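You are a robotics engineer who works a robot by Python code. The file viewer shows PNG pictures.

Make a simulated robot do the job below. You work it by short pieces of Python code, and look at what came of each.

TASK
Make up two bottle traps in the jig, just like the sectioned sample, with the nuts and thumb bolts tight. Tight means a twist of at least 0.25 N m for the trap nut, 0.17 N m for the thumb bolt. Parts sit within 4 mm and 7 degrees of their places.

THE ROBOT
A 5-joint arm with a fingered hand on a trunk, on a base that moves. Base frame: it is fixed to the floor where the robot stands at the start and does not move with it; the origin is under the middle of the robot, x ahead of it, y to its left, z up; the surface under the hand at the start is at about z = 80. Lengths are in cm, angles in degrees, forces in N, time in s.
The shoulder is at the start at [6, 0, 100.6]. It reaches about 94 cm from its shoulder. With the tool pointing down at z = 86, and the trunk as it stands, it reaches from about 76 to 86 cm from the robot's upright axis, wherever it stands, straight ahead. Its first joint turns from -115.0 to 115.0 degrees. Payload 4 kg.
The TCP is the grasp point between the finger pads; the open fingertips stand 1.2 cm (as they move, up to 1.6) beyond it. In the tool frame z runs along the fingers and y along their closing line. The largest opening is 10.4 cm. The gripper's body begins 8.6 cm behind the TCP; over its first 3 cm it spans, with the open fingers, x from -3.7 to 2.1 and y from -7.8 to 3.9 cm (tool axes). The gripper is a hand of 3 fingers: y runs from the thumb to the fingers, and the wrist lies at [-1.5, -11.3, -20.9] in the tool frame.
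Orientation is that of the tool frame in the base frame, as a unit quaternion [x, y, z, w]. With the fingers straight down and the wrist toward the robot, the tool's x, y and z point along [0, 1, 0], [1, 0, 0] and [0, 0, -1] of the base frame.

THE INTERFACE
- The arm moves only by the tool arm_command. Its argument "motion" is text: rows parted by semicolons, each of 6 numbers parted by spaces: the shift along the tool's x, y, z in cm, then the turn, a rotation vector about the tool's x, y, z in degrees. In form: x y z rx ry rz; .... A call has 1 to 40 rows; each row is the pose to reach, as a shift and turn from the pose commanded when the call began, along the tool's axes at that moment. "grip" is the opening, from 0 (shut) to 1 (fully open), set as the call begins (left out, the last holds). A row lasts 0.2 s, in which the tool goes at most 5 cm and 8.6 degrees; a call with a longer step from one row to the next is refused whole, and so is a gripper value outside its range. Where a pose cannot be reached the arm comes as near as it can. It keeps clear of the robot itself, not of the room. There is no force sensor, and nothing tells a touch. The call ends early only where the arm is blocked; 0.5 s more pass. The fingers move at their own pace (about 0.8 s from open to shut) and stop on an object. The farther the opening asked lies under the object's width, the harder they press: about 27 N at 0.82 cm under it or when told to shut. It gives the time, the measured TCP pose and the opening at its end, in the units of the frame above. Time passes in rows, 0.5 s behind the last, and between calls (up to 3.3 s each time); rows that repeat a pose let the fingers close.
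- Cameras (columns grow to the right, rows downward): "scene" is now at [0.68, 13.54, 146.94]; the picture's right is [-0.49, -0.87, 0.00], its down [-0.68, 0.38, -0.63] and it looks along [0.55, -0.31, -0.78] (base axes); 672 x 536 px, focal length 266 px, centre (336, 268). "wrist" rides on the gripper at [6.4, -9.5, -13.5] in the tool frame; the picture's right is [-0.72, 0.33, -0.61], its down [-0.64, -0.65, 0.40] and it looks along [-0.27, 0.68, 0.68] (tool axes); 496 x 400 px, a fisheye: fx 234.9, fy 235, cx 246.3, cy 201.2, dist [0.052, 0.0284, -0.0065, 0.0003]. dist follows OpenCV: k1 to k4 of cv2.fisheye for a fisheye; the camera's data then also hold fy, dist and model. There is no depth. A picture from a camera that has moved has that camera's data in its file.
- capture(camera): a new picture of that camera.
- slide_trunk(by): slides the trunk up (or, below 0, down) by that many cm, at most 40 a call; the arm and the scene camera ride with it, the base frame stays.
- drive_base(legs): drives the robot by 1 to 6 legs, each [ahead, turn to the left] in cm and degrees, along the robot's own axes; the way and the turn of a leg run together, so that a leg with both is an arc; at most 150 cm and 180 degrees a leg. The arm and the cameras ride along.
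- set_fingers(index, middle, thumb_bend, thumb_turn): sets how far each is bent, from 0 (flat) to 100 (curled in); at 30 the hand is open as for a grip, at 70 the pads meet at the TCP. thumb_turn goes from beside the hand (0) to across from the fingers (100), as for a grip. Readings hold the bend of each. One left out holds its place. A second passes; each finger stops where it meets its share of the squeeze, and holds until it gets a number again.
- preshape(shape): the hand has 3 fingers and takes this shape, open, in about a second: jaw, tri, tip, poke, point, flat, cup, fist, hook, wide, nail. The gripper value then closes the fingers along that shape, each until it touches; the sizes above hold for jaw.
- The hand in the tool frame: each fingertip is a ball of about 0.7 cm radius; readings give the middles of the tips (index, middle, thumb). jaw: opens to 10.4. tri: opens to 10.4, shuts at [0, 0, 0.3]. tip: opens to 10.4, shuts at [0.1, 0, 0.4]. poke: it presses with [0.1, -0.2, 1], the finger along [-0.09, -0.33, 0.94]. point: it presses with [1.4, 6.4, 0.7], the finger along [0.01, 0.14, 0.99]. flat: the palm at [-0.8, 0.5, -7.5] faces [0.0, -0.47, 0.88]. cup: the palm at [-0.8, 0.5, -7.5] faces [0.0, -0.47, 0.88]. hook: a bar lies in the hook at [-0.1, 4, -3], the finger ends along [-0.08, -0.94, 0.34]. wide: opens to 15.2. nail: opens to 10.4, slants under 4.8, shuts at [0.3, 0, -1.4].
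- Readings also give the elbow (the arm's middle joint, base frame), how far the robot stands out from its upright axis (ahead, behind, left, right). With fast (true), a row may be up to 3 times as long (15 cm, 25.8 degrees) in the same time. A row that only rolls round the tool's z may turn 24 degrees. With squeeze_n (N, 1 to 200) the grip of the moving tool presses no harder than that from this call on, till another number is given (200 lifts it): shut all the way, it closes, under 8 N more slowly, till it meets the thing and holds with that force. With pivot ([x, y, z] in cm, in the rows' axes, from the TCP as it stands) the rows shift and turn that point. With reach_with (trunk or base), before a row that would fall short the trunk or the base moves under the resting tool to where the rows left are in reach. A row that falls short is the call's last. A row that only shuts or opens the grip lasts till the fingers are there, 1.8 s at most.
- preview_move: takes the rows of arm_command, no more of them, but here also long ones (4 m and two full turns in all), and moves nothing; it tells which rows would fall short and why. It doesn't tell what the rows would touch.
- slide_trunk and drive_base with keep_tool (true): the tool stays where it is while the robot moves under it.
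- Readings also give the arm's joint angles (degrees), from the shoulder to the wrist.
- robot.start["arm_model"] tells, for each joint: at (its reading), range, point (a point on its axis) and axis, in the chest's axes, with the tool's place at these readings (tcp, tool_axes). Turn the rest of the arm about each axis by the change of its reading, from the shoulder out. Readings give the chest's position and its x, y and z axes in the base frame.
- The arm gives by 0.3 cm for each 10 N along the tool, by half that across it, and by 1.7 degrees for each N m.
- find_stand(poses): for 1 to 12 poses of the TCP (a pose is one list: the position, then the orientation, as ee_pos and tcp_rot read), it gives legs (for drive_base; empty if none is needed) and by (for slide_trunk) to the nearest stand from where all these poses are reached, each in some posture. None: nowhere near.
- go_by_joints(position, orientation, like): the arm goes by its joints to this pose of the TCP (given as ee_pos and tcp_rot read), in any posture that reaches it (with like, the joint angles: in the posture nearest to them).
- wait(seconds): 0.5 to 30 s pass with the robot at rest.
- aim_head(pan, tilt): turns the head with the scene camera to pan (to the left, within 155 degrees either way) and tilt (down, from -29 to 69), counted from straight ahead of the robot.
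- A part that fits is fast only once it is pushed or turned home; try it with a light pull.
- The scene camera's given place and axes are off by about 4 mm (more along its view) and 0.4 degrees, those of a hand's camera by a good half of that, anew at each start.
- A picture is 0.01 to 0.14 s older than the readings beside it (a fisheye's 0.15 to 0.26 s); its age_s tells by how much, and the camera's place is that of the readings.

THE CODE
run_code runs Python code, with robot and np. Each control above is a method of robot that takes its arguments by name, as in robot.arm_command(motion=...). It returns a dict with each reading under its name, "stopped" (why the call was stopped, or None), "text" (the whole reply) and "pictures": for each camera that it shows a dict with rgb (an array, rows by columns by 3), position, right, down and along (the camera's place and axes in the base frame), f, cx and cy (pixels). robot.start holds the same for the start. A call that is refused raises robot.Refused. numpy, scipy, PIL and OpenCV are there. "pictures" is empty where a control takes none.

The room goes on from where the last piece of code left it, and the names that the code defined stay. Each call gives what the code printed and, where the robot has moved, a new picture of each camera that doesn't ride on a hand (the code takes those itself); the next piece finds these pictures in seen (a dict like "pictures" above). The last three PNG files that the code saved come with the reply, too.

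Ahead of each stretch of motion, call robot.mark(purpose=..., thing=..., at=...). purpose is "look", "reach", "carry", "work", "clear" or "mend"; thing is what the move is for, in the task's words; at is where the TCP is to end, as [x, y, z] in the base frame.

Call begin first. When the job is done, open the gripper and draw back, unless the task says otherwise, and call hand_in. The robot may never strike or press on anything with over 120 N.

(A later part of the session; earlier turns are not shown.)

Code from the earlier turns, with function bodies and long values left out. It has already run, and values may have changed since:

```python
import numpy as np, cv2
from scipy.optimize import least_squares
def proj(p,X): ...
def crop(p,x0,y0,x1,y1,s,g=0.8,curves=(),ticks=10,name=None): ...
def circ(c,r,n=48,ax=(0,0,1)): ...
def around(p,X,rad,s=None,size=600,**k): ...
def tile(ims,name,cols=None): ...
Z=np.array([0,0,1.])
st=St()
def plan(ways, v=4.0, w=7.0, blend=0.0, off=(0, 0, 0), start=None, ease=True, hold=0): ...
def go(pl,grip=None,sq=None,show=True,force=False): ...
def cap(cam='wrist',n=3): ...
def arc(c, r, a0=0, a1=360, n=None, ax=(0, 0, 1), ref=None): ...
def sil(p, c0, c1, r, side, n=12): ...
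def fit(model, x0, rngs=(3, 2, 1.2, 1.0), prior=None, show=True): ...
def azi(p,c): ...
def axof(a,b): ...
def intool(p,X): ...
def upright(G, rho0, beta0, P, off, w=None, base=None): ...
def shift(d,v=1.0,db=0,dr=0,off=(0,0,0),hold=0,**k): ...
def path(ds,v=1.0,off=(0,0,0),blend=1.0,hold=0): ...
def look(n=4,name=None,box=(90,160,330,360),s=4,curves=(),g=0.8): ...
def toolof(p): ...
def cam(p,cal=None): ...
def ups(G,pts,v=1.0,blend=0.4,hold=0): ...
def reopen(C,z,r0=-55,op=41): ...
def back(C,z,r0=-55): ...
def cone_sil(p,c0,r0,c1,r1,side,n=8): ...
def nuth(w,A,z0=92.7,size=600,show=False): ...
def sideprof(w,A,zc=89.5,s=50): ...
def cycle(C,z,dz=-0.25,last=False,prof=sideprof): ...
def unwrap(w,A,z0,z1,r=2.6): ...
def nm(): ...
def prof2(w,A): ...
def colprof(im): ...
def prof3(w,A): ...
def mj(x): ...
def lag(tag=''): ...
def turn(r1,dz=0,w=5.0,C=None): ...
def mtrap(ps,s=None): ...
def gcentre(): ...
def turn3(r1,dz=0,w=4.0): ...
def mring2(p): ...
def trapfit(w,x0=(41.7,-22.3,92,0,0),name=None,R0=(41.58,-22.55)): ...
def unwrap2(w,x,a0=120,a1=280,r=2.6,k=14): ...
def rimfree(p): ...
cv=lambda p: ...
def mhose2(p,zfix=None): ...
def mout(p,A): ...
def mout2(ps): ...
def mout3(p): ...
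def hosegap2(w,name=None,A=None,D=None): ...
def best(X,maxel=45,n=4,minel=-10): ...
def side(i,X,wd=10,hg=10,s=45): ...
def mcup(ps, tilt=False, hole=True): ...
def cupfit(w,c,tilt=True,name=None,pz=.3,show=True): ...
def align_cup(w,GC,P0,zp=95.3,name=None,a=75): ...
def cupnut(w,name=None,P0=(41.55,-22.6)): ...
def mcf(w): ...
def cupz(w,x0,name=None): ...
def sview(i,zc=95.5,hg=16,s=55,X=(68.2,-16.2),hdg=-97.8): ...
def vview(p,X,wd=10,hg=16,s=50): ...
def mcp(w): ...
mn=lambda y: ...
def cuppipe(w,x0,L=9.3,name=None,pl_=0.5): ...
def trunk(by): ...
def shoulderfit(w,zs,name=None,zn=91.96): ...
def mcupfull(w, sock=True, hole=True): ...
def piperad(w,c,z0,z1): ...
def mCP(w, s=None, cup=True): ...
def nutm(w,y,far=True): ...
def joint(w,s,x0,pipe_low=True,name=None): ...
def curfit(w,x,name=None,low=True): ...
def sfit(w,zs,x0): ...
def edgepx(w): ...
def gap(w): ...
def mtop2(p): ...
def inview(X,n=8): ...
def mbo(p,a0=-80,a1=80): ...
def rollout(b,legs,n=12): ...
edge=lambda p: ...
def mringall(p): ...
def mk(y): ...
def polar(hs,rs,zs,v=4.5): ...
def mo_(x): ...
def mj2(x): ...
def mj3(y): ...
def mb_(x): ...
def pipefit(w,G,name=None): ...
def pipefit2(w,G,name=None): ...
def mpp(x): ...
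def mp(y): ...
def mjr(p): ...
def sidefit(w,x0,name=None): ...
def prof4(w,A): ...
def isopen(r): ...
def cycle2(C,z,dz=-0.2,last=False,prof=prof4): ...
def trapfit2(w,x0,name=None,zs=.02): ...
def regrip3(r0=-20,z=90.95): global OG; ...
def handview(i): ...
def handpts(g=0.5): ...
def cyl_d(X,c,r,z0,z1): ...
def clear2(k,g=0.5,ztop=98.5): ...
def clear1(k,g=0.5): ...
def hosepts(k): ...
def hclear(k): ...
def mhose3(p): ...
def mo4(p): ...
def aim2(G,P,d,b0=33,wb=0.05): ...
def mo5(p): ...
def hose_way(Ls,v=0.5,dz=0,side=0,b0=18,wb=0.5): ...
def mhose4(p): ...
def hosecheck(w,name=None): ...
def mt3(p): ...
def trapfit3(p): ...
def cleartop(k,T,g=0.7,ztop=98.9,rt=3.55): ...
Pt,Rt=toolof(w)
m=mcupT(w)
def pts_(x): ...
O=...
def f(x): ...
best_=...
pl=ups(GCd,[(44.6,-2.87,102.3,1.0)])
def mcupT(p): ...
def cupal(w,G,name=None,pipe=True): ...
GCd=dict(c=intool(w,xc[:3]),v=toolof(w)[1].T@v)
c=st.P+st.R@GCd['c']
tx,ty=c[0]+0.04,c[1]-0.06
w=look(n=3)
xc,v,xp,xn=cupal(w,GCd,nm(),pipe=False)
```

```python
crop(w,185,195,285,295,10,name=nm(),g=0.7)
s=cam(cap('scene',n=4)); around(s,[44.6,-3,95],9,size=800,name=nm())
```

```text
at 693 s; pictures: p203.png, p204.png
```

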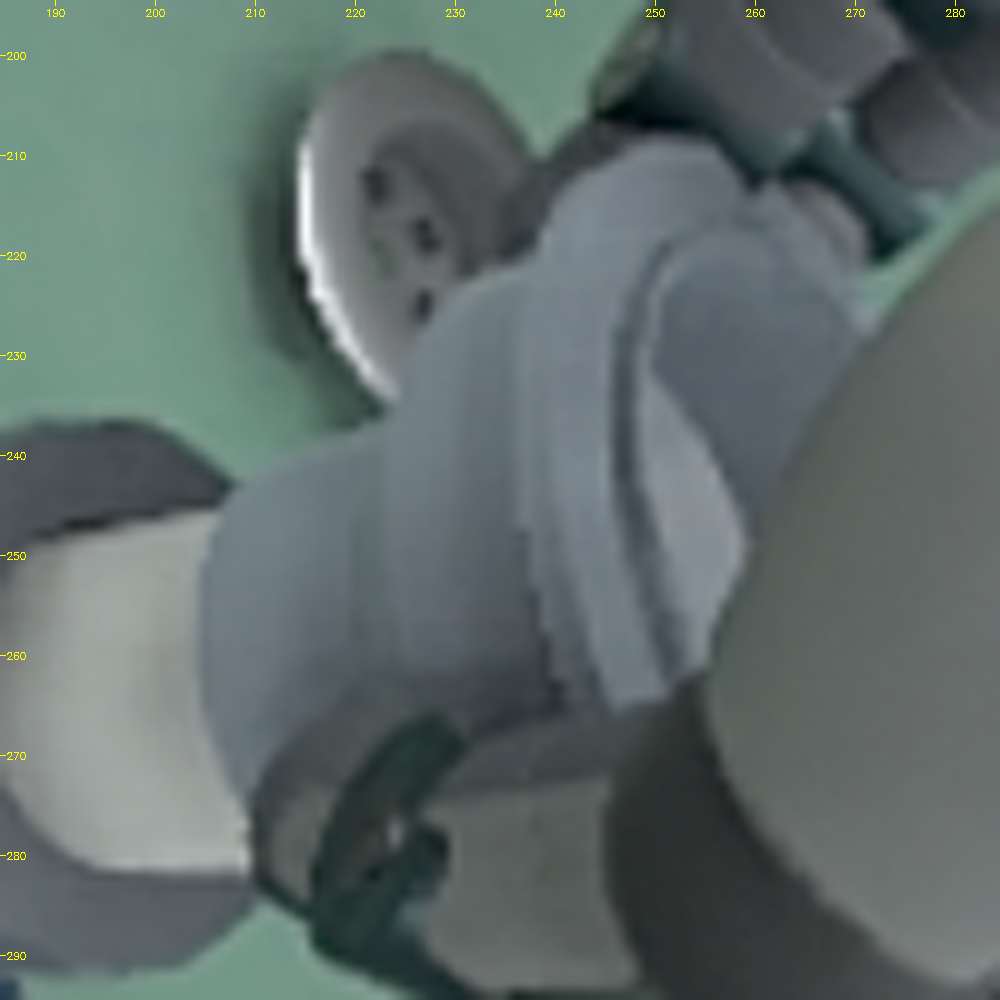

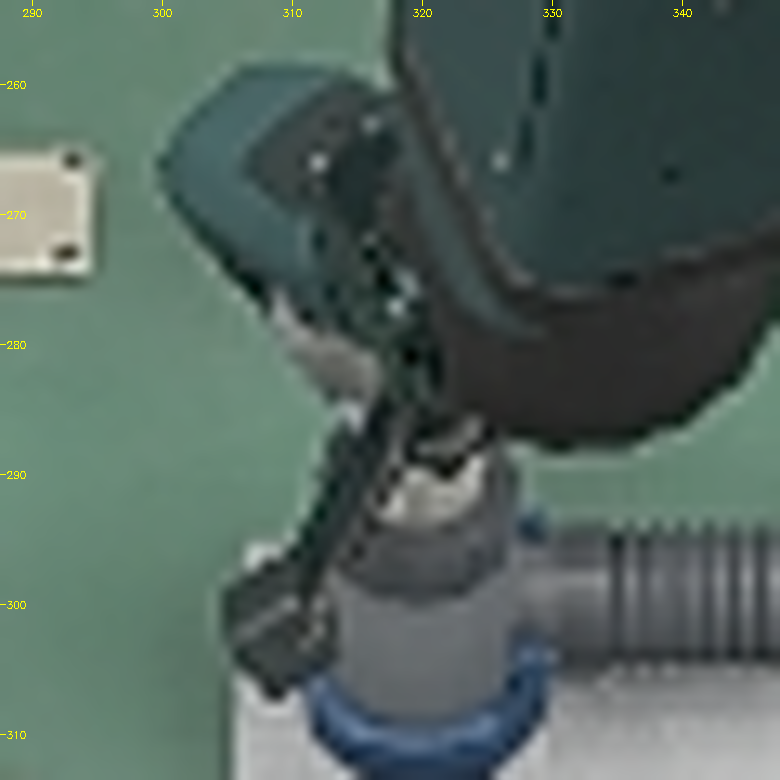

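```python
Pt,Rt=toolof(w)
O=[np.array([[239.5,235],[240,245],[242,255],[245,264],[240.5,222],[244,212.5],[251,208.5],[270,226]]),np.array([[249.3,228],[249,238],[250.5,248],[253,258],[252,220.5],[258,217.5]]),np.array([[204.5,255],[205.5,247],[209,242.5],[205.5,265],[208,273]])]
best_=min((least_squares(f,[*(Pt+Rt@np.array([-1.5,0.2,-1.6])),a,b],diff_step=1e-4,x_scale=[1,1,1,10,10]) for a in (0,8) for b in (5,15)),key=lambda s:s.cost); print(best_.x,best_.cost)
def mcupU(p):
    def m(x):
        c=np.array(x[:3]); v=axof(x[3],x[4])[:,2]; az=azi(p,c)
        return [(p,arc(c,3.39,az+70,az+105,ax=v),'L',-1),(p,arc(c,3.39,az+135,az+200,ax=v),'L',-1),(p,arc(c+v*.2,2.5,az+40,az+200,ax=v),'rgb',0),
                (p,arc(c-v*4.25,2.04,az+110,az+230,ax=v),'L',1),(p,sil(p,c-v*4.1,c-v*2.9,2.04,1,6),'rgb',0)]
    return m
m=mcupU(w); xc=fit(m,best_.x,prior=[1,1,1,10,10],rngs=(2,1.2,1)); v=axof(xc[3],xc[4])[:,2]
print('in tool',intool(w,xc[:3]),Rt.T@v,'v',v,'tilt',np.degrees(np.arccos(v[2])),'bottom',xc[:3]-v*4.25)
for t in np.array(st.r['fingertips']):
    e=Pt+Rt@t-xc[:3]; print('tip: below flange %.2f radial %.2f'%(-e@v,np.linalg.norm(e-(e@v)*v)))
def mp(y):
    return [(w,sil(w,[y[0],y[1],92.6],[y[0],y[1],94.2],1.555,k),'rgb',0) for k in (1,-1)]
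xp=fit(mp,[44.55,-2.9],prior=[.3,1])
around(w,xc[:3]-Z*3,6,size=900,name=nm(),curves=[k[1][0] for k in m(xc)+mp(xp)]+[circ([xp[0],xp[1],95.35],1.555)])
```

```text
[45.213 -3.196 99.129 -1.007 10.125] 1.8758598816458913
fit [45.07  -3.136 99.273 -2.737 10.435] sd [0.087 0.011 0.077 0.393 0.206] n 44 med 0.16 per curve [(6, 6), (5, 10), (18, 26), (10, 20), (0, 6)]
in tool [-1.551  0.379 -1.283] [-0.258  0.231 -0.938] v [0.181 0.047 0.982] tilt 10.788350754370976 bottom [44.3   -3.338 95.098]
tip: below flange 1.48 radial 3.44
tip: below flange 1.00 radial 3.34
tip: below flange 2.54 radial 2.88
fit [43.995 -3.055] sd [0.055 0.015] n 20 med 0.14 per curve [(6, 12), (12, 12)]
at 693 s; pictures: p205.png
```

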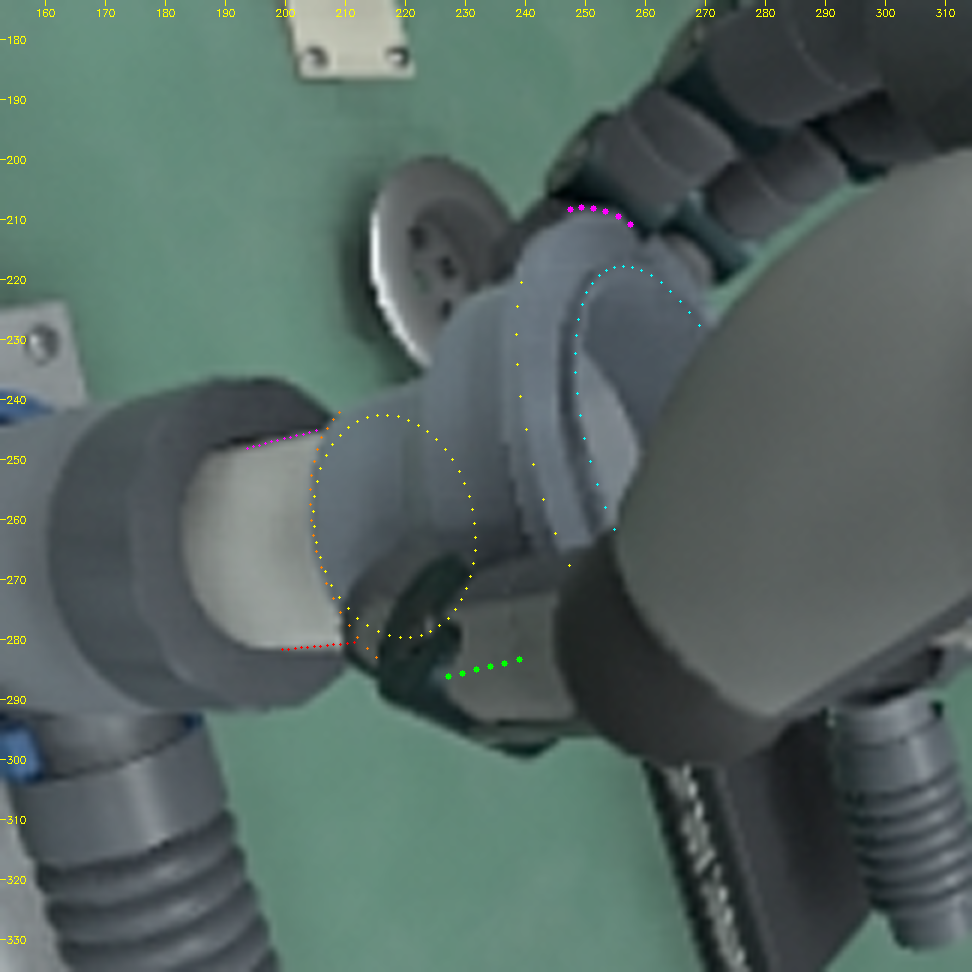

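```python
robot.mark(purpose='mend',thing='cup',at=[44.3,-2.2,98.8])
GB_=dict(c=intool(w,xc[:3]-v*4.25),v=Rt.T@v)
c=st.P+st.R@GB_['c']; print(c)
b,rho=upright(GB_,st.rho,st.beta,c+[0,0.2,1.0],GB_['c']); print(b,rho)
pl=plan([(c[0],c[1],c[2]+0.8,st.beta,st.rho,0.6),(c[0]+0.1,c[1]+0.27,c[2]+1.0,b,rho,0.6)],off=GB_['c'],w=4,blend=0.2); print([k['ok'] for k in pl],pl[-1]['q'])
go(pl); print(st.r['fingertips'])
w=look(n=3,name=nm(),box=(150,195,290,305),s=7)
```

```text
[44.365 -3.454 95.049]
52.420976678430556 -19.030772856232616
[True, True, True, True, True, True] [ -4.919  26.27  145.575 -44.265 -19.031]
t 694.3 stopped None ee [43.77, -2.1, 98.71] err [-0.12  0.08  0.1 ] rot err [ 0.1 -0.1  0. ] w 4.51 bend [54.0, 50.0, 53.0, 100.0] q [ -5.   26.2 145.6 -44.2 -19. ] H 121.8
[[0.49, 2.8, 0.45], [-1.06, 3.4, 0.39], [0.04, -2.78, 0.19]]
tool [43.82 -2.09 98.65] minus cmd [-0.07  0.09  0.04] [ 0.01 -0.02  0.06] tips [[0.49, 2.8, 0.45], [-1.06, 3.4, 0.39], [0.04, -2.78, 0.19]]
at 694 s; pictures: scene, p206.png
```

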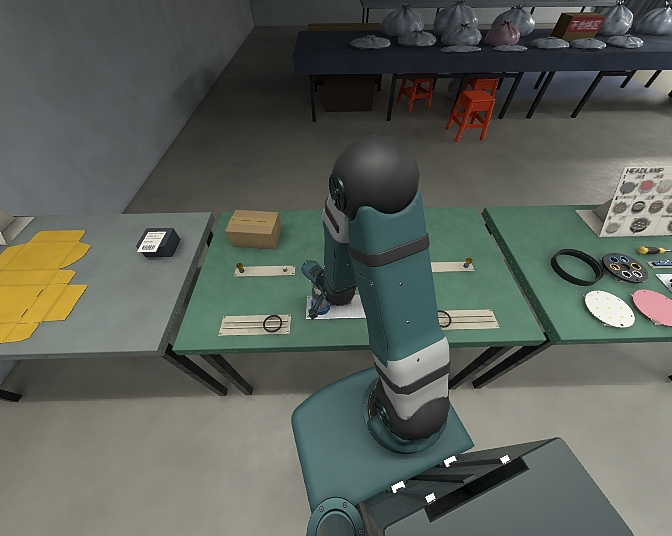

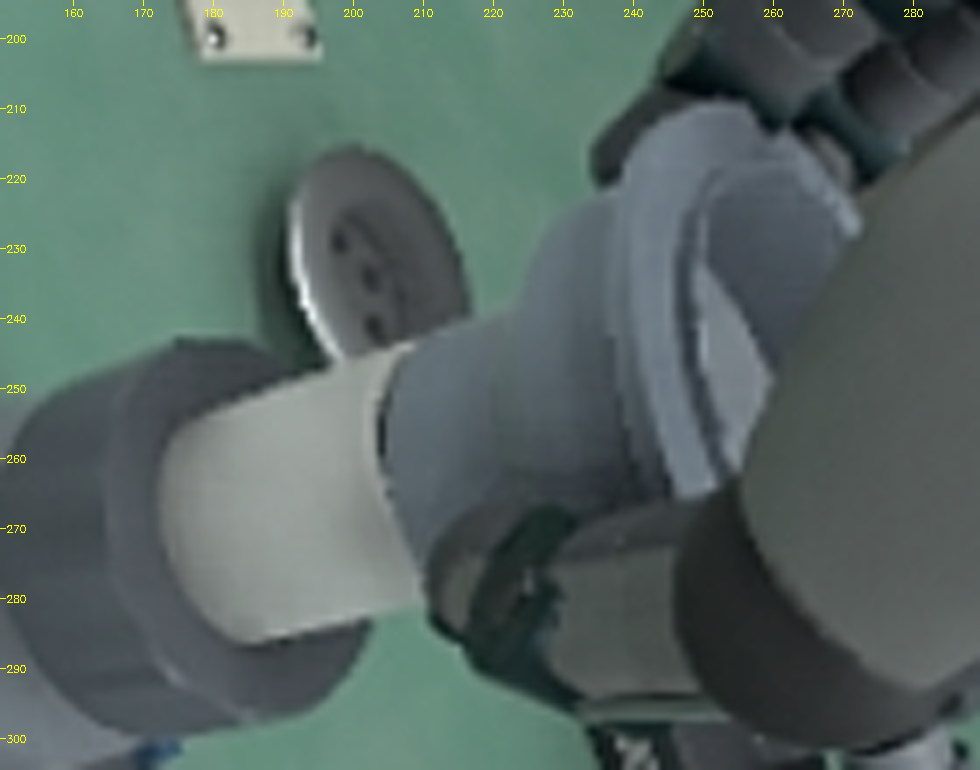

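```python
def sockfit(w,G,name=None,zp=95.35,pz=.03,rim=True):
    Pt,Rt=toolof(w); b=Pt+Rt@G['c']; v=Rt@G['v']
    def m(x):
        b=np.array(x[:3]); v=axof(x[3],x[4])[:,2]; c=b+v*4.25; p=w; az=azi(p,c)
        return [(p,arc(c,3.39,az+70,az+105,ax=v),'rgb',0),(p,arc(c,3.39,az+135,az+200,ax=v),'L',-1),(p,arc(c+v*.2,2.5,az+40,az+200,ax=v),'rgb',0),
                (p,arc(b,2.04,az+115,az+225,ax=v),'rgb',0),(p,sil(p,b+v*.3,b+v*1.3,2.04,-1,6),'rgb',0),(p,sil(p,c-v*.8,c-v*1.5,2.87,-1,4),'rgb',0)]
    x=fit(m,[*b,-np.degrees(v[1]),np.degrees(v[0])],prior=[1,1,pz,3,3],rngs=(2,1.2,1)); v=axof(x[3],x[4])[:,2]
    def mp(y):
        c=np.array([y[0],y[1],zp]); u=axof(y[2],y[3])[:,2]; n=c-u*3.39; az=azi(w,c)
        o=[(w,sil(w,c-u*(.3 if rim else 1.8),c-u*2.4,1.555,k),'rgb',0) for k in (1,-1)]+[(w,arc(n,2.603,az+130,az+230,ax=u),'L',-1),(w,arc(n,1.6,az+120,az+240,ax=u),'L',-1),(w,arc(n-u*2.33,2.603,az+120,az+240,ax=u),'L',1),(w,sil(w,n-u*.3,n-u*2,2.603,1),'rgb',0),(w,sil(w,n-u*.3,n-u*2,2.603,-1),'rgb',0),(w,sil(w,n-u*4.3,n-u*8,2.78,-1),'rgb',0)]
        return o
    y=fit(mp,[44.5,-2.85,0,0],prior=[1,1,1,1],rngs=(5,3,2,1.2,1))
    print('bottom',x[:3].round(2),'v',v.round(3),'in tool',intool(w,x[:3]),Rt.T@v,'pipe',y.round(2),'pipe-bottom',(y[:2]-x[:2]).round(2))
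    if name: around(w,x[:3]-Z*.5,6.5,size=1000,name=name,curves=[k[1][0] for k in m(x)+mp(y)]+[circ([y[0],y[1],zp],1.555)])
    return x,v,y
x,v,y=sockfit(w,GB_,nm(),pz=.3)
```

```text
fit [43.983 -3.12  96.324 -1.9    0.665] sd [0.101 0.017 0.06  0.332 0.277] n 51 med 0.24 per curve [(3, 6), (6, 10), (20, 26), (12, 18), (5, 6), (0, 4)]
fit [44.412 -2.686 -0.555 -1.117] sd [0.036 0.021 0.28  0.618] n 104 med 0.3 per curve [(11, 12), (7, 12), (14, 16), (20, 20), (20, 20), (12, 12), (8, 12), (8, 12)]
bottom [43.98 -3.12 96.32] v [0.012 0.033 0.999] in tool [-0.358 -0.912  2.349] [-0.235  0.258 -0.937] pipe [44.41 -2.69 -0.55 -1.12] pipe-bottom [0.43 0.43]
at 694 s; pictures: p207.png
```

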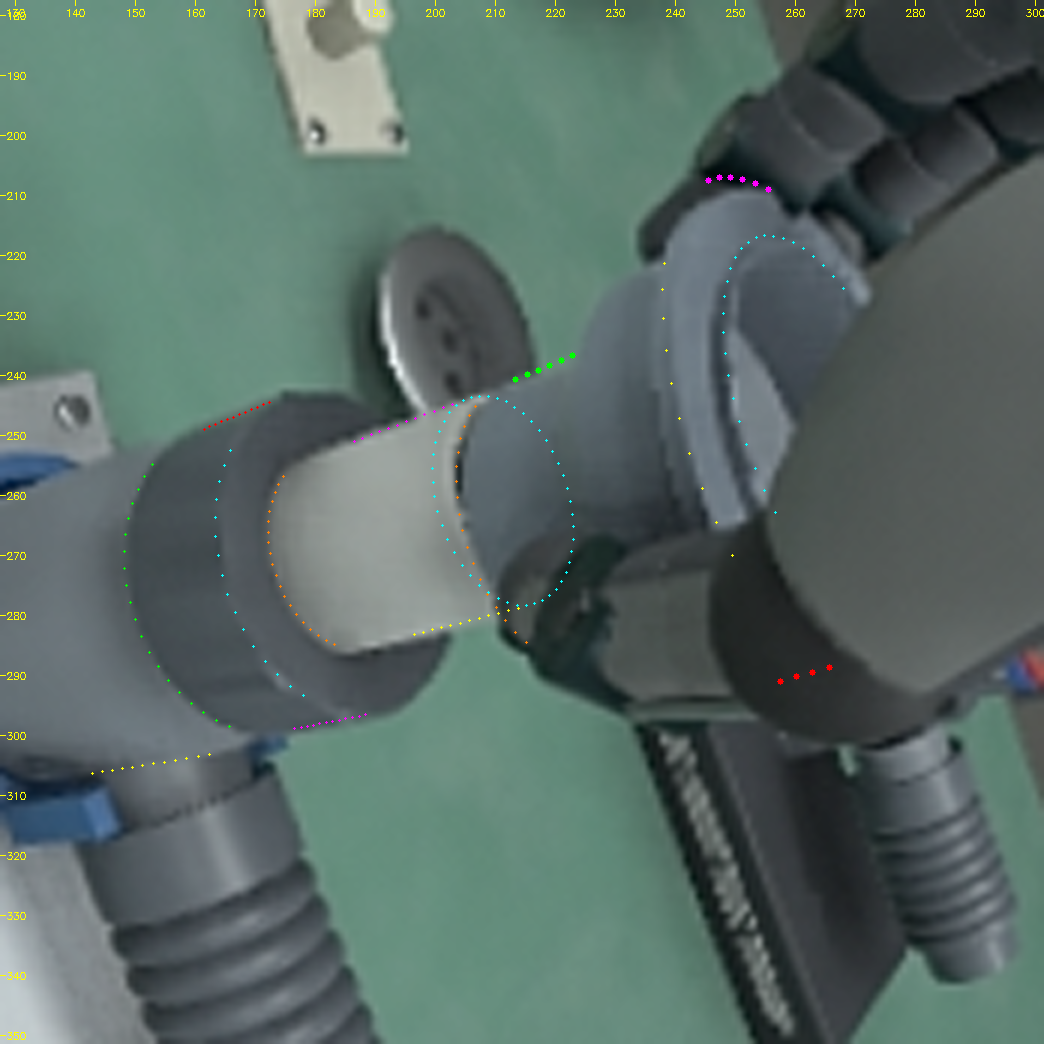

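```python
vv=GB_['v']+np.array([-0.235,0.258,-0.937]); GB_['v']=vv/np.linalg.norm(vv)
c=st.P+st.R@GB_['c']; print(c)
go(ups(GB_,[(c[0]+0.03,c[1]+0.42,c[2]-0.35,0.5)])); lag(); print(st.r['fingertips'])
w=look(n=3); x,v,y=sockfit(w,GB_,nm(),pz=.005,rim=False)
```

```text
[44.465 -3.184 96.049]
t 695.4 stopped None ee [43.8, -1.71, 98.3] err [-0.11  0.09  0.03] rot err [-0.1  0.2 -0.1] w 4.51 bend [54.0, 50.0, 53.0, 100.0] q [ -5.4  27.4 145.4 -45.8 -17.9] H 121.8
 dq [-0.1   0.02 -0.09  0.08  0.09] dP [-0.11  0.09  0.03] tips [0.49, 2.8, 0.45] [0.04, -2.78, 0.19] w 4.51
[[0.49, 2.8, 0.45], [-1.06, 3.4, 0.39], [0.04, -2.78, 0.19]]
tool [43.92 -1.71 98.25] minus cmd [ 0.01  0.09 -0.02] [-0.01  0.1   0.01] tips [[0.49, 2.8, 0.45], [-1.06, 3.4, 0.39], [0.04, -2.78, 0.19]]
fit [44.531 -2.751 95.678 -0.937  0.285] sd [0.06  0.026 0.008 0.555 0.479] n 46 med 0.31 per curve [(3, 6), (6, 10), (17, 26), (10, 18), (5, 6), (0, 4)]
fit [44.435 -2.829  0.696 -1.066] sd [0.028 0.019 0.346 0.631] n 101 med 0.28 per curve [(0, 12), (12, 12), (14, 16), (20, 20), (20, 20), (7, 12), (12, 12), (12, 12)]
bottom [44.53 -2.75 95.68] v [0.005 0.016 1.   ] in tool [-0.533 -0.616  2.721] [-0.234  0.255 -0.938] pipe [44.43 -2.83  0.7  -1.07] pipe-bottom [-0.1  -0.08]
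at 695 s; pictures: scene, p208.png
```

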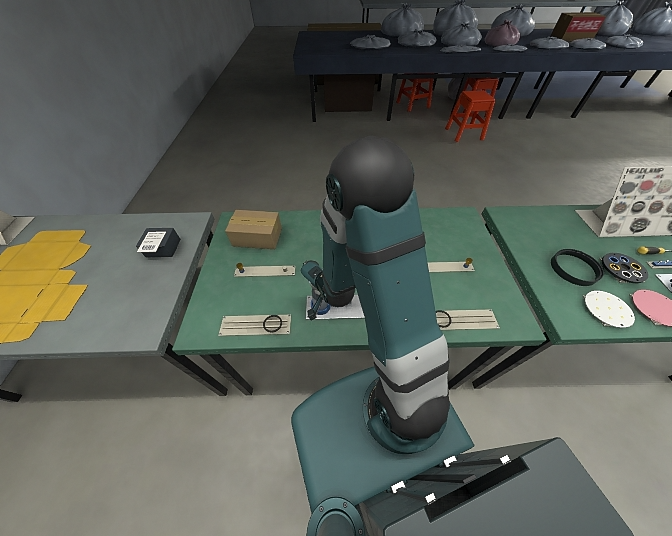

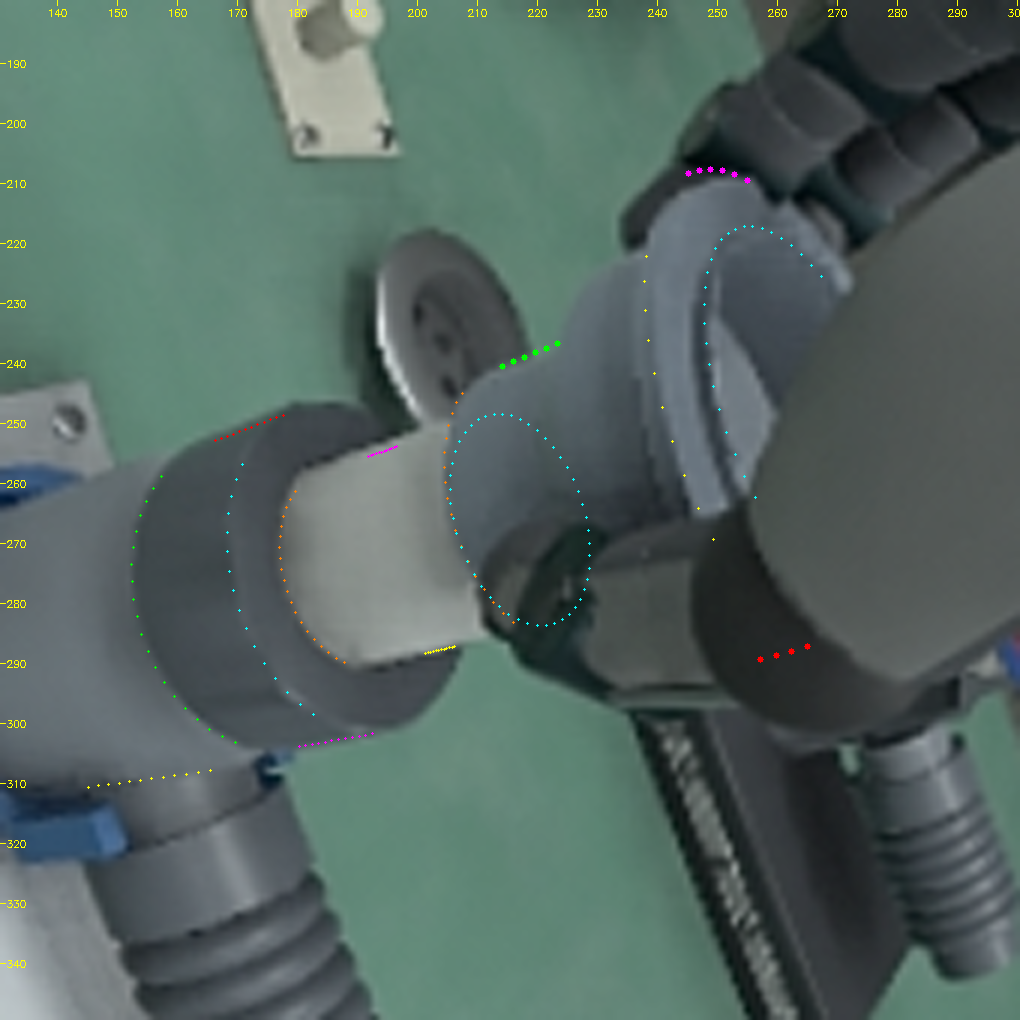

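```python
c=st.P+st.R@GB_['c']; tx,ty=c[0]-0.1,c[1]-0.04
go(ups(GB_,[(tx,ty,c[2]-0.15,0.3),(tx,ty,c[2]-0.95,0.3)],blend=0.05)); lag(); print(st.r['fingertips'])
w=look(n=3); x,v,y=sockfit(w,GB_,nm(),pz=.05,rim=False)
```

```text
t 696.7 stopped None ee [43.84, -1.66, 97.29] err [ 0.03  0.18 -0.03] rot err [-0.1  0.2 -0.1] w 4.51 bend [54.0, 50.0, 53.0, 100.0] q [ -5.4  29.3 145.2 -47.5 -17.9] H 121.8
 dq [-0.11 -0.16 -0.06  0.23  0.09] dP [ 0.03  0.18 -0.03] tips [0.49, 2.8, 0.45] [0.04, -2.78, 0.19] w 4.51
[[0.49, 2.8, 0.45], [-1.06, 3.4, 0.39], [0.04, -2.78, 0.19]]
tool [43.87 -1.7  97.38] minus cmd [0.06 0.14 0.06] [0.02 0.11 0.04] tips [[0.49, 2.8, 0.45], [-1.06, 3.4, 0.39], [0.04, -2.78, 0.19]]
fit [44.164 -2.73  95.026 -0.321 -0.074] sd [0.077 0.016 0.045 0.348 0.305] n 45 med 0.2 per curve [(3, 6), (5, 10), (16, 26), (10, 18), (6, 6), (0, 4)]
fit [44.404 -2.683 -0.265 -1.663] sd [0.021 0.013 0.204 0.406] n 99 med 0.22 per curve [(12, 12), (0, 12), (12, 16), (20, 20), (20, 20), (12, 12), (8, 12), (11, 12)]
bottom [44.16 -2.73 95.03] v [-0.001  0.006  1.   ] in tool [-0.439 -0.829  2.414] [-0.24   0.245 -0.939] pipe [44.4  -2.68 -0.26 -1.66] pipe-bottom [0.24 0.05]
at 697 s; pictures: scene, p209.png
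```

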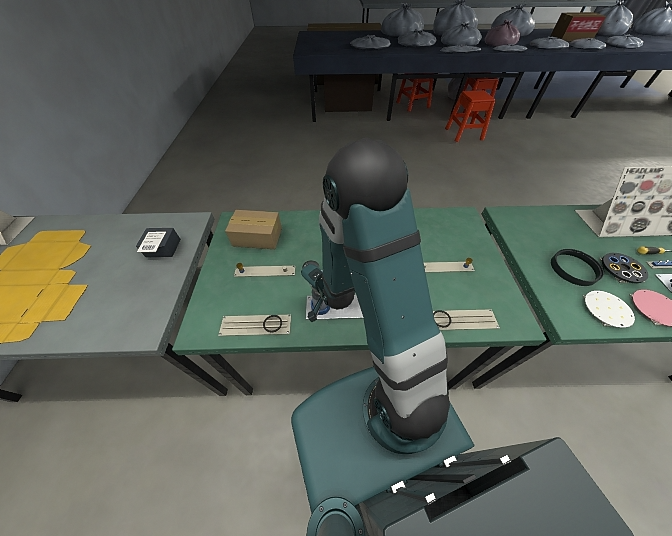

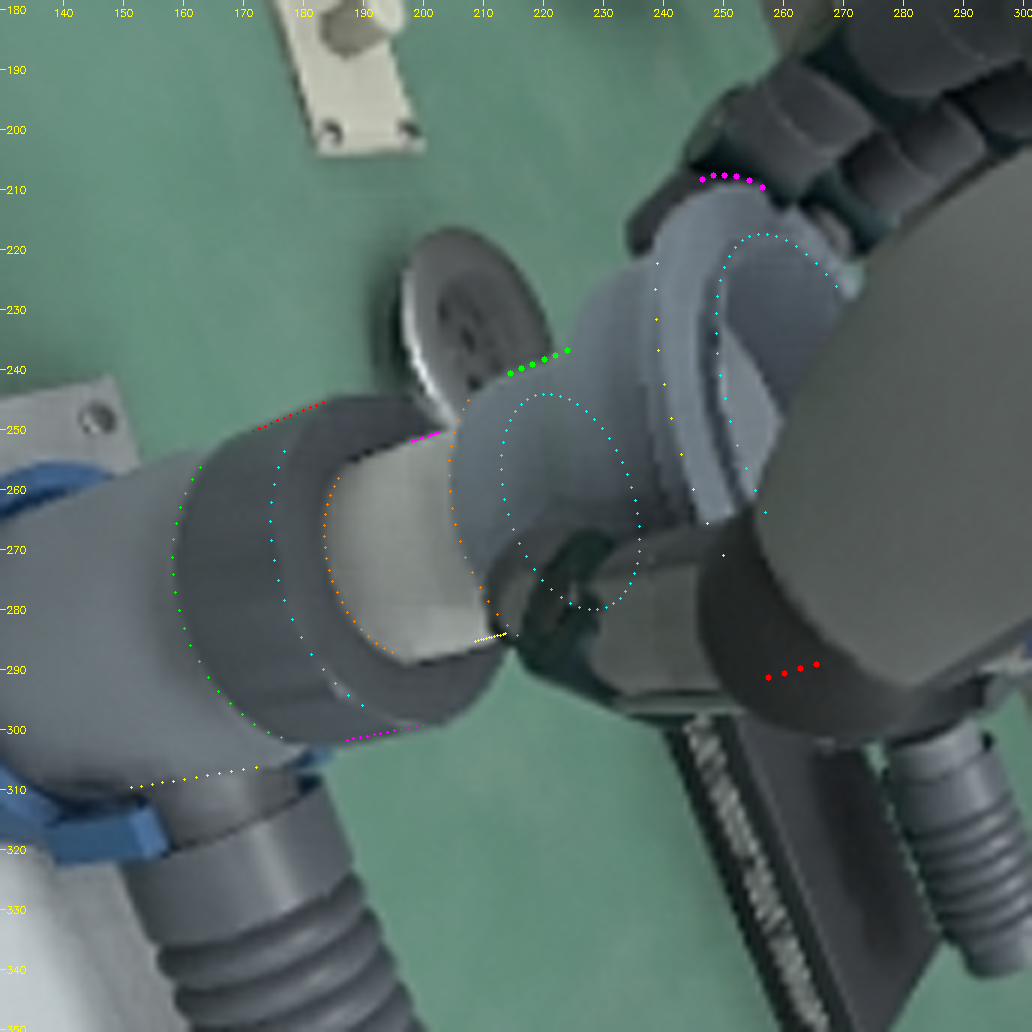

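```python
robot.mark(purpose='work',thing='cup',at=[43.85,-1.75,96.6])
c=st.P+st.R@GB_['c']; tx,ty=c[0],c[1]-0.04
go(ups(GB_,[(tx,ty,c[2]-0.65,0.3)],blend=0.05)); lag(); print(st.r['fingertips'])
w=look(n=3); x,v,y=sockfit(w,GB_,nm(),pz=.02,rim=False); wseat=w
```

```text
t 697.9 stopped None ee [43.69, -1.81, 96.81] err [-0.12  0.07  0.14] rot err [ 0.1 -0.   0.1] w 4.45 bend [54.0, 50.0, 53.0, 100.0] q [ -5.2  30.6 145.  -48.6 -18. ] H 121.81
 dq [ 0.04 -0.34  0.05  0.31 -0.01] dP [-0.12  0.07  0.14] tips [0.49, 2.8, 0.45] [-0.03, -2.64, 0.16] w 4.45
[[0.49, 2.8, 0.45], [-1.06, 3.4, 0.39], [-0.03, -2.64, 0.16]]
tool [43.75 -1.82 96.78] minus cmd [-0.06  0.06  0.11] [0.02 0.02 0.06] tips [[0.49, 2.8, 0.45], [-1.06, 3.4, 0.39], [-0.03, -2.64, 0.16]]
fit [44.294 -2.944 94.385 -1.305 -2.521] sd [0.054 0.01  0.037 0.197 0.196] n 49 med 0.16 per curve [(2, 6), (6, 10), (20, 26), (10, 18), (6, 6), (0, 4)]
fit [44.205 -2.833 -0.293 -2.725] sd [0.025 0.019 0.246 0.451] n 100 med 0.25 per curve [(12, 12), (0, 12), (11, 16), (20, 20), (20, 20), (10, 12), (12, 12), (11, 12)]
bottom [44.29 -2.94 94.38] v [-0.044  0.023  0.999] in tool [-0.619 -0.674  2.544] [-0.207  0.219 -0.954] pipe [44.21 -2.83 -0.29 -2.73] pipe-bottom [-0.09  0.11]
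at 698 s; pictures: scene, p210.png
```

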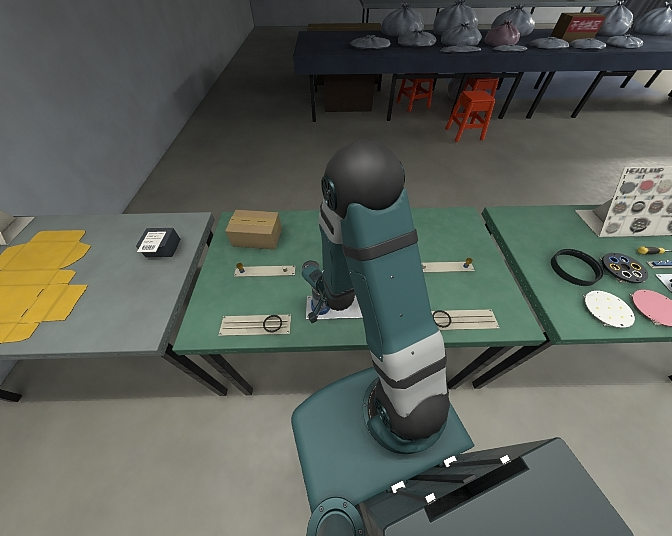

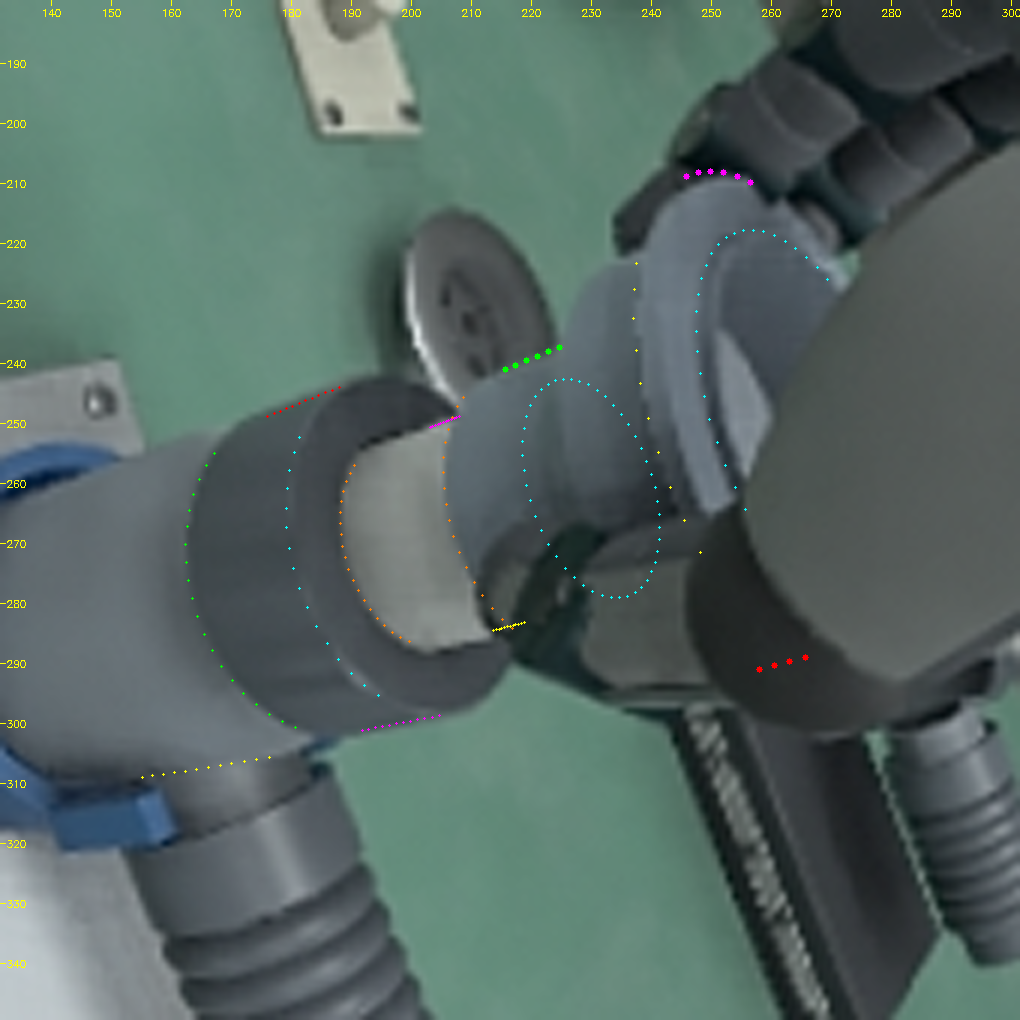

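```python
c=st.P+st.R@GB_['c']
go(shift((0.03,0,-0.22),v=0.3,hold=1)); lag('press'); print(st.r['fingertips'])
wpress=look(n=3)
go(shift((0.05,0,1.55),v=0.5)); lag('pull'); print(st.r['fingertips'])
w=look(n=3)
tile([crop(p,110,195,290,345,5) for p in (wpress,w)],nm())
```

```text
t 698.8 stopped None ee [43.81, -1.9, 96.6] err [-0.03 -0.02  0.15] rot err [-0.  -0.2 -0. ] w 4.42 bend [54.0, 50.0, 53.0, 100.0] q [ -5.2  31.1 144.8 -49.2 -18. ] H 121.8
press dq [ 0.03 -0.32  0.01  0.04 -0.01] dP [-0.03 -0.02  0.15] tips [0.49, 2.8, 0.45] [0.05, -2.63, 0.15] w 4.42
[[0.49, 2.8, 0.45], [-1.06, 3.4, 0.39], [0.05, -2.63, 0.15]]
tool [43.89 -1.87 96.66] minus cmd [0.06 0.01 0.21] [-0.01 -0.25  0.02] tips [[0.49, 2.8, 0.45], [-1.06, 3.4, 0.39], [0.05, -2.63, 0.15]]
t 700.4 stopped None ee [43.81, -1.76, 98.18] err [-0.08  0.12  0.18] rot err [ 0.1 -0.   0.1] w 4.4 bend [54.0, 50.0, 53.0, 100.0] q [ -5.3  27.7 145.4 -46.2 -18. ] H 121.8
pull dq [-0.09 -0.27 -0.04  0.23 -0.01] dP [-0.08  0.12  0.18] tips [0.49, 2.8, 0.45] [0.05, -2.63, 0.15] w 4.4
[[0.49, 2.8, 0.45], [-1.06, 3.4, 0.39], [0.05, -2.63, 0.15]]
tool [43.91 -1.79 98.12] minus cmd [0.03 0.09 0.12] [-0.04 -0.02  0.11] tips [[0.49, 2.8, 0.45], [-1.06, 3.4, 0.39], [0.05, -2.63, 0.15]]
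at 700 s; pictures: scene, p211.png
```

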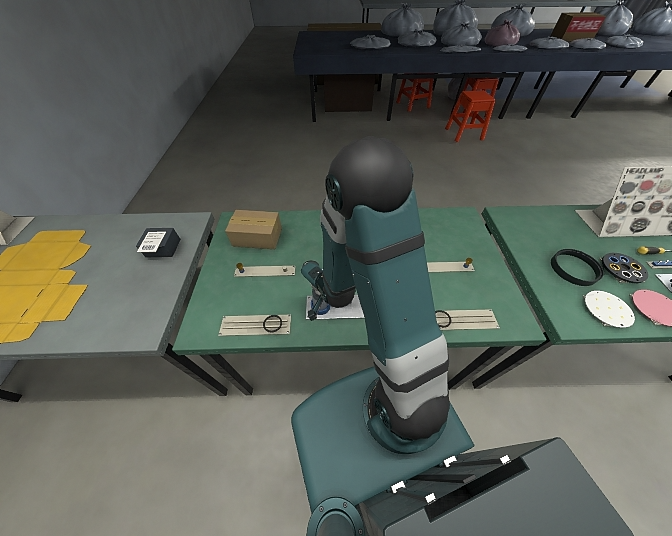

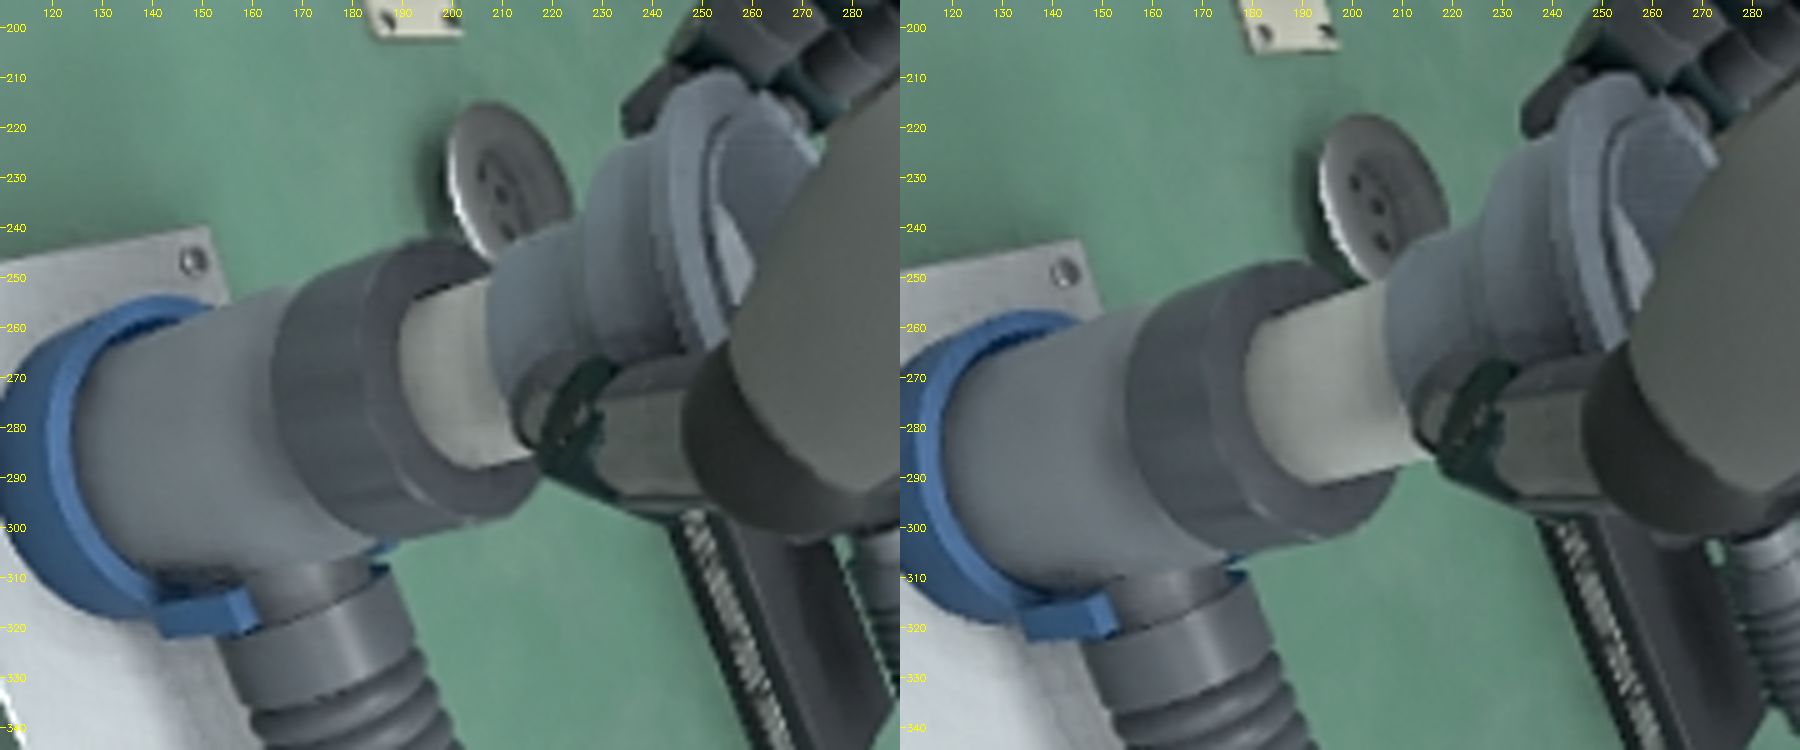

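```python
go(shift((0.0,0,0.55),v=0.4)); lag('pull')
w=look(n=3)
crop(w,130,205,270,325,7,name=nm())
```

```text
t 701.2 stopped None ee [43.88, -1.88, 98.62] err [-0.01  0.    0.07] rot err [ 0.  -0.1  0.1] w 4.4 bend [54.0, 50.0, 53.0, 100.0] q [ -5.3  26.5 145.7 -45.2 -18. ] H 121.8
pull dq [-0.09 -0.23  0.03  0.22 -0.01] dP [-0.01  0.    0.07] tips [0.49, 2.8, 0.45] [0.05, -2.63, 0.15] w 4.4
tool [43.85 -1.85 98.64] minus cmd [-0.03  0.03  0.09] [0.   0.   0.09] tips [[0.49, 2.8, 0.45], [-1.06, 3.4, 0.39], [0.05, -2.63, 0.15]]
at 701 s; pictures: scene, p212.png
```

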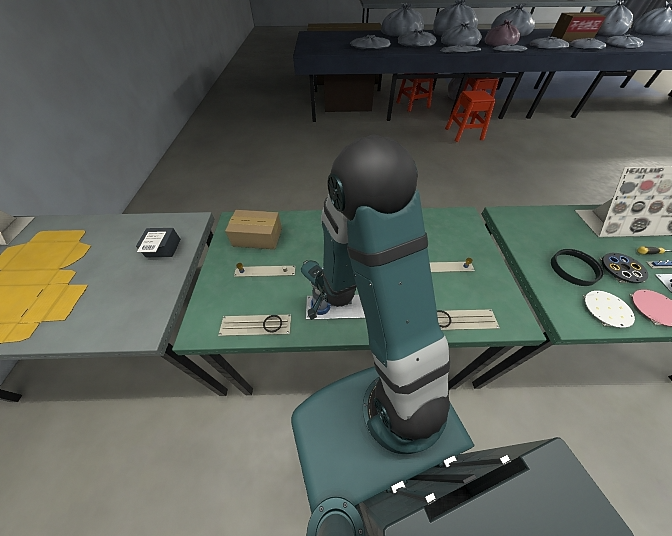

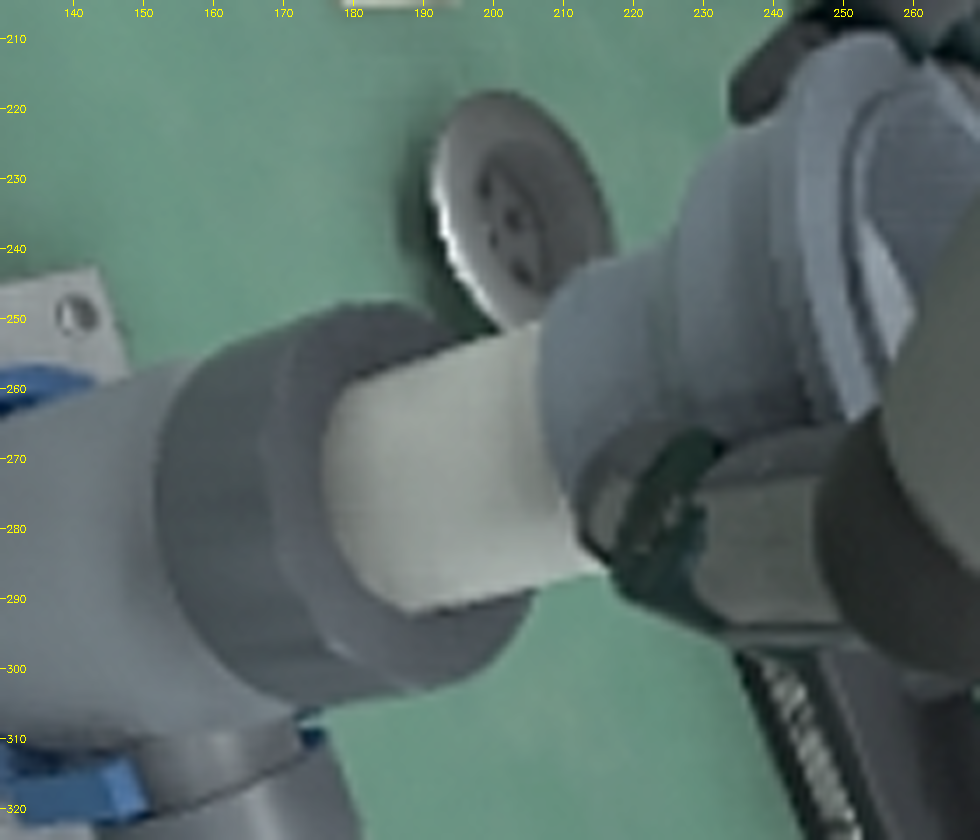

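```python
go(path([(0,0.0,-1.5,0.7),(0,0,-1.98,0.35)],blend=0.05)); lag('seat'); print(st.r['fingertips'])
w=look(n=3); x,v,y=sockfit(w,GB_,None,pz=.05,rim=False)
tile([crop(p,110,195,290,345,5) for p in (wpress,w)],nm())
```

```text
t 702.7 stopped None ee [43.91, -1.78, 96.71] err [0.02 0.1  0.14] rot err [ 0.  -0.1  0.1] w 4.31 bend [54.0, 50.0, 55.0, 100.0] q [ -5.2  31.  144.7 -48.8 -18.1] H 121.81
seat dq [ 0.01 -0.2  -0.07  0.18 -0.11] dP [0.02 0.1  0.14] tips [0.64, 2.72, 0.34] [0.05, -2.63, 0.15] w 4.31
[[0.64, 2.72, 0.34], [-1.06, 3.4, 0.39], [0.05, -2.63, 0.15]]
tool [43.95 -1.85 96.71] minus cmd [0.06 0.03 0.14] [-0.06 -0.12  0.09] tips [[0.64, 2.72, 0.34], [-1.06, 3.4, 0.39], [0.05, -2.63, 0.15]]
fit [44.624 -2.981 94.251 -0.848 -0.932] sd [0.077 0.013 0.051 0.274 0.299] n 48 med 0.2 per curve [(4, 6), (6, 10), (18, 26), (9, 18), (6, 6), (0, 4)]
fit [44.386 -2.886 -0.371 -2.209] sd [0.024 0.017 0.281 0.465] n 94 med 0.23 per curve [(11, 12), (0, 12), (12, 16), (20, 20), (20, 20), (5, 12), (12, 12), (10, 12)]
bottom [44.62 -2.98 94.25] v [-0.016  0.015  1.   ] in tool [-0.658 -0.588  2.649] [-0.229  0.239 -0.944] pipe [44.39 -2.89 -0.37 -2.21] pipe-bottom [-0.24  0.1 ]
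at 703 s; pictures: scene, p213.png
```

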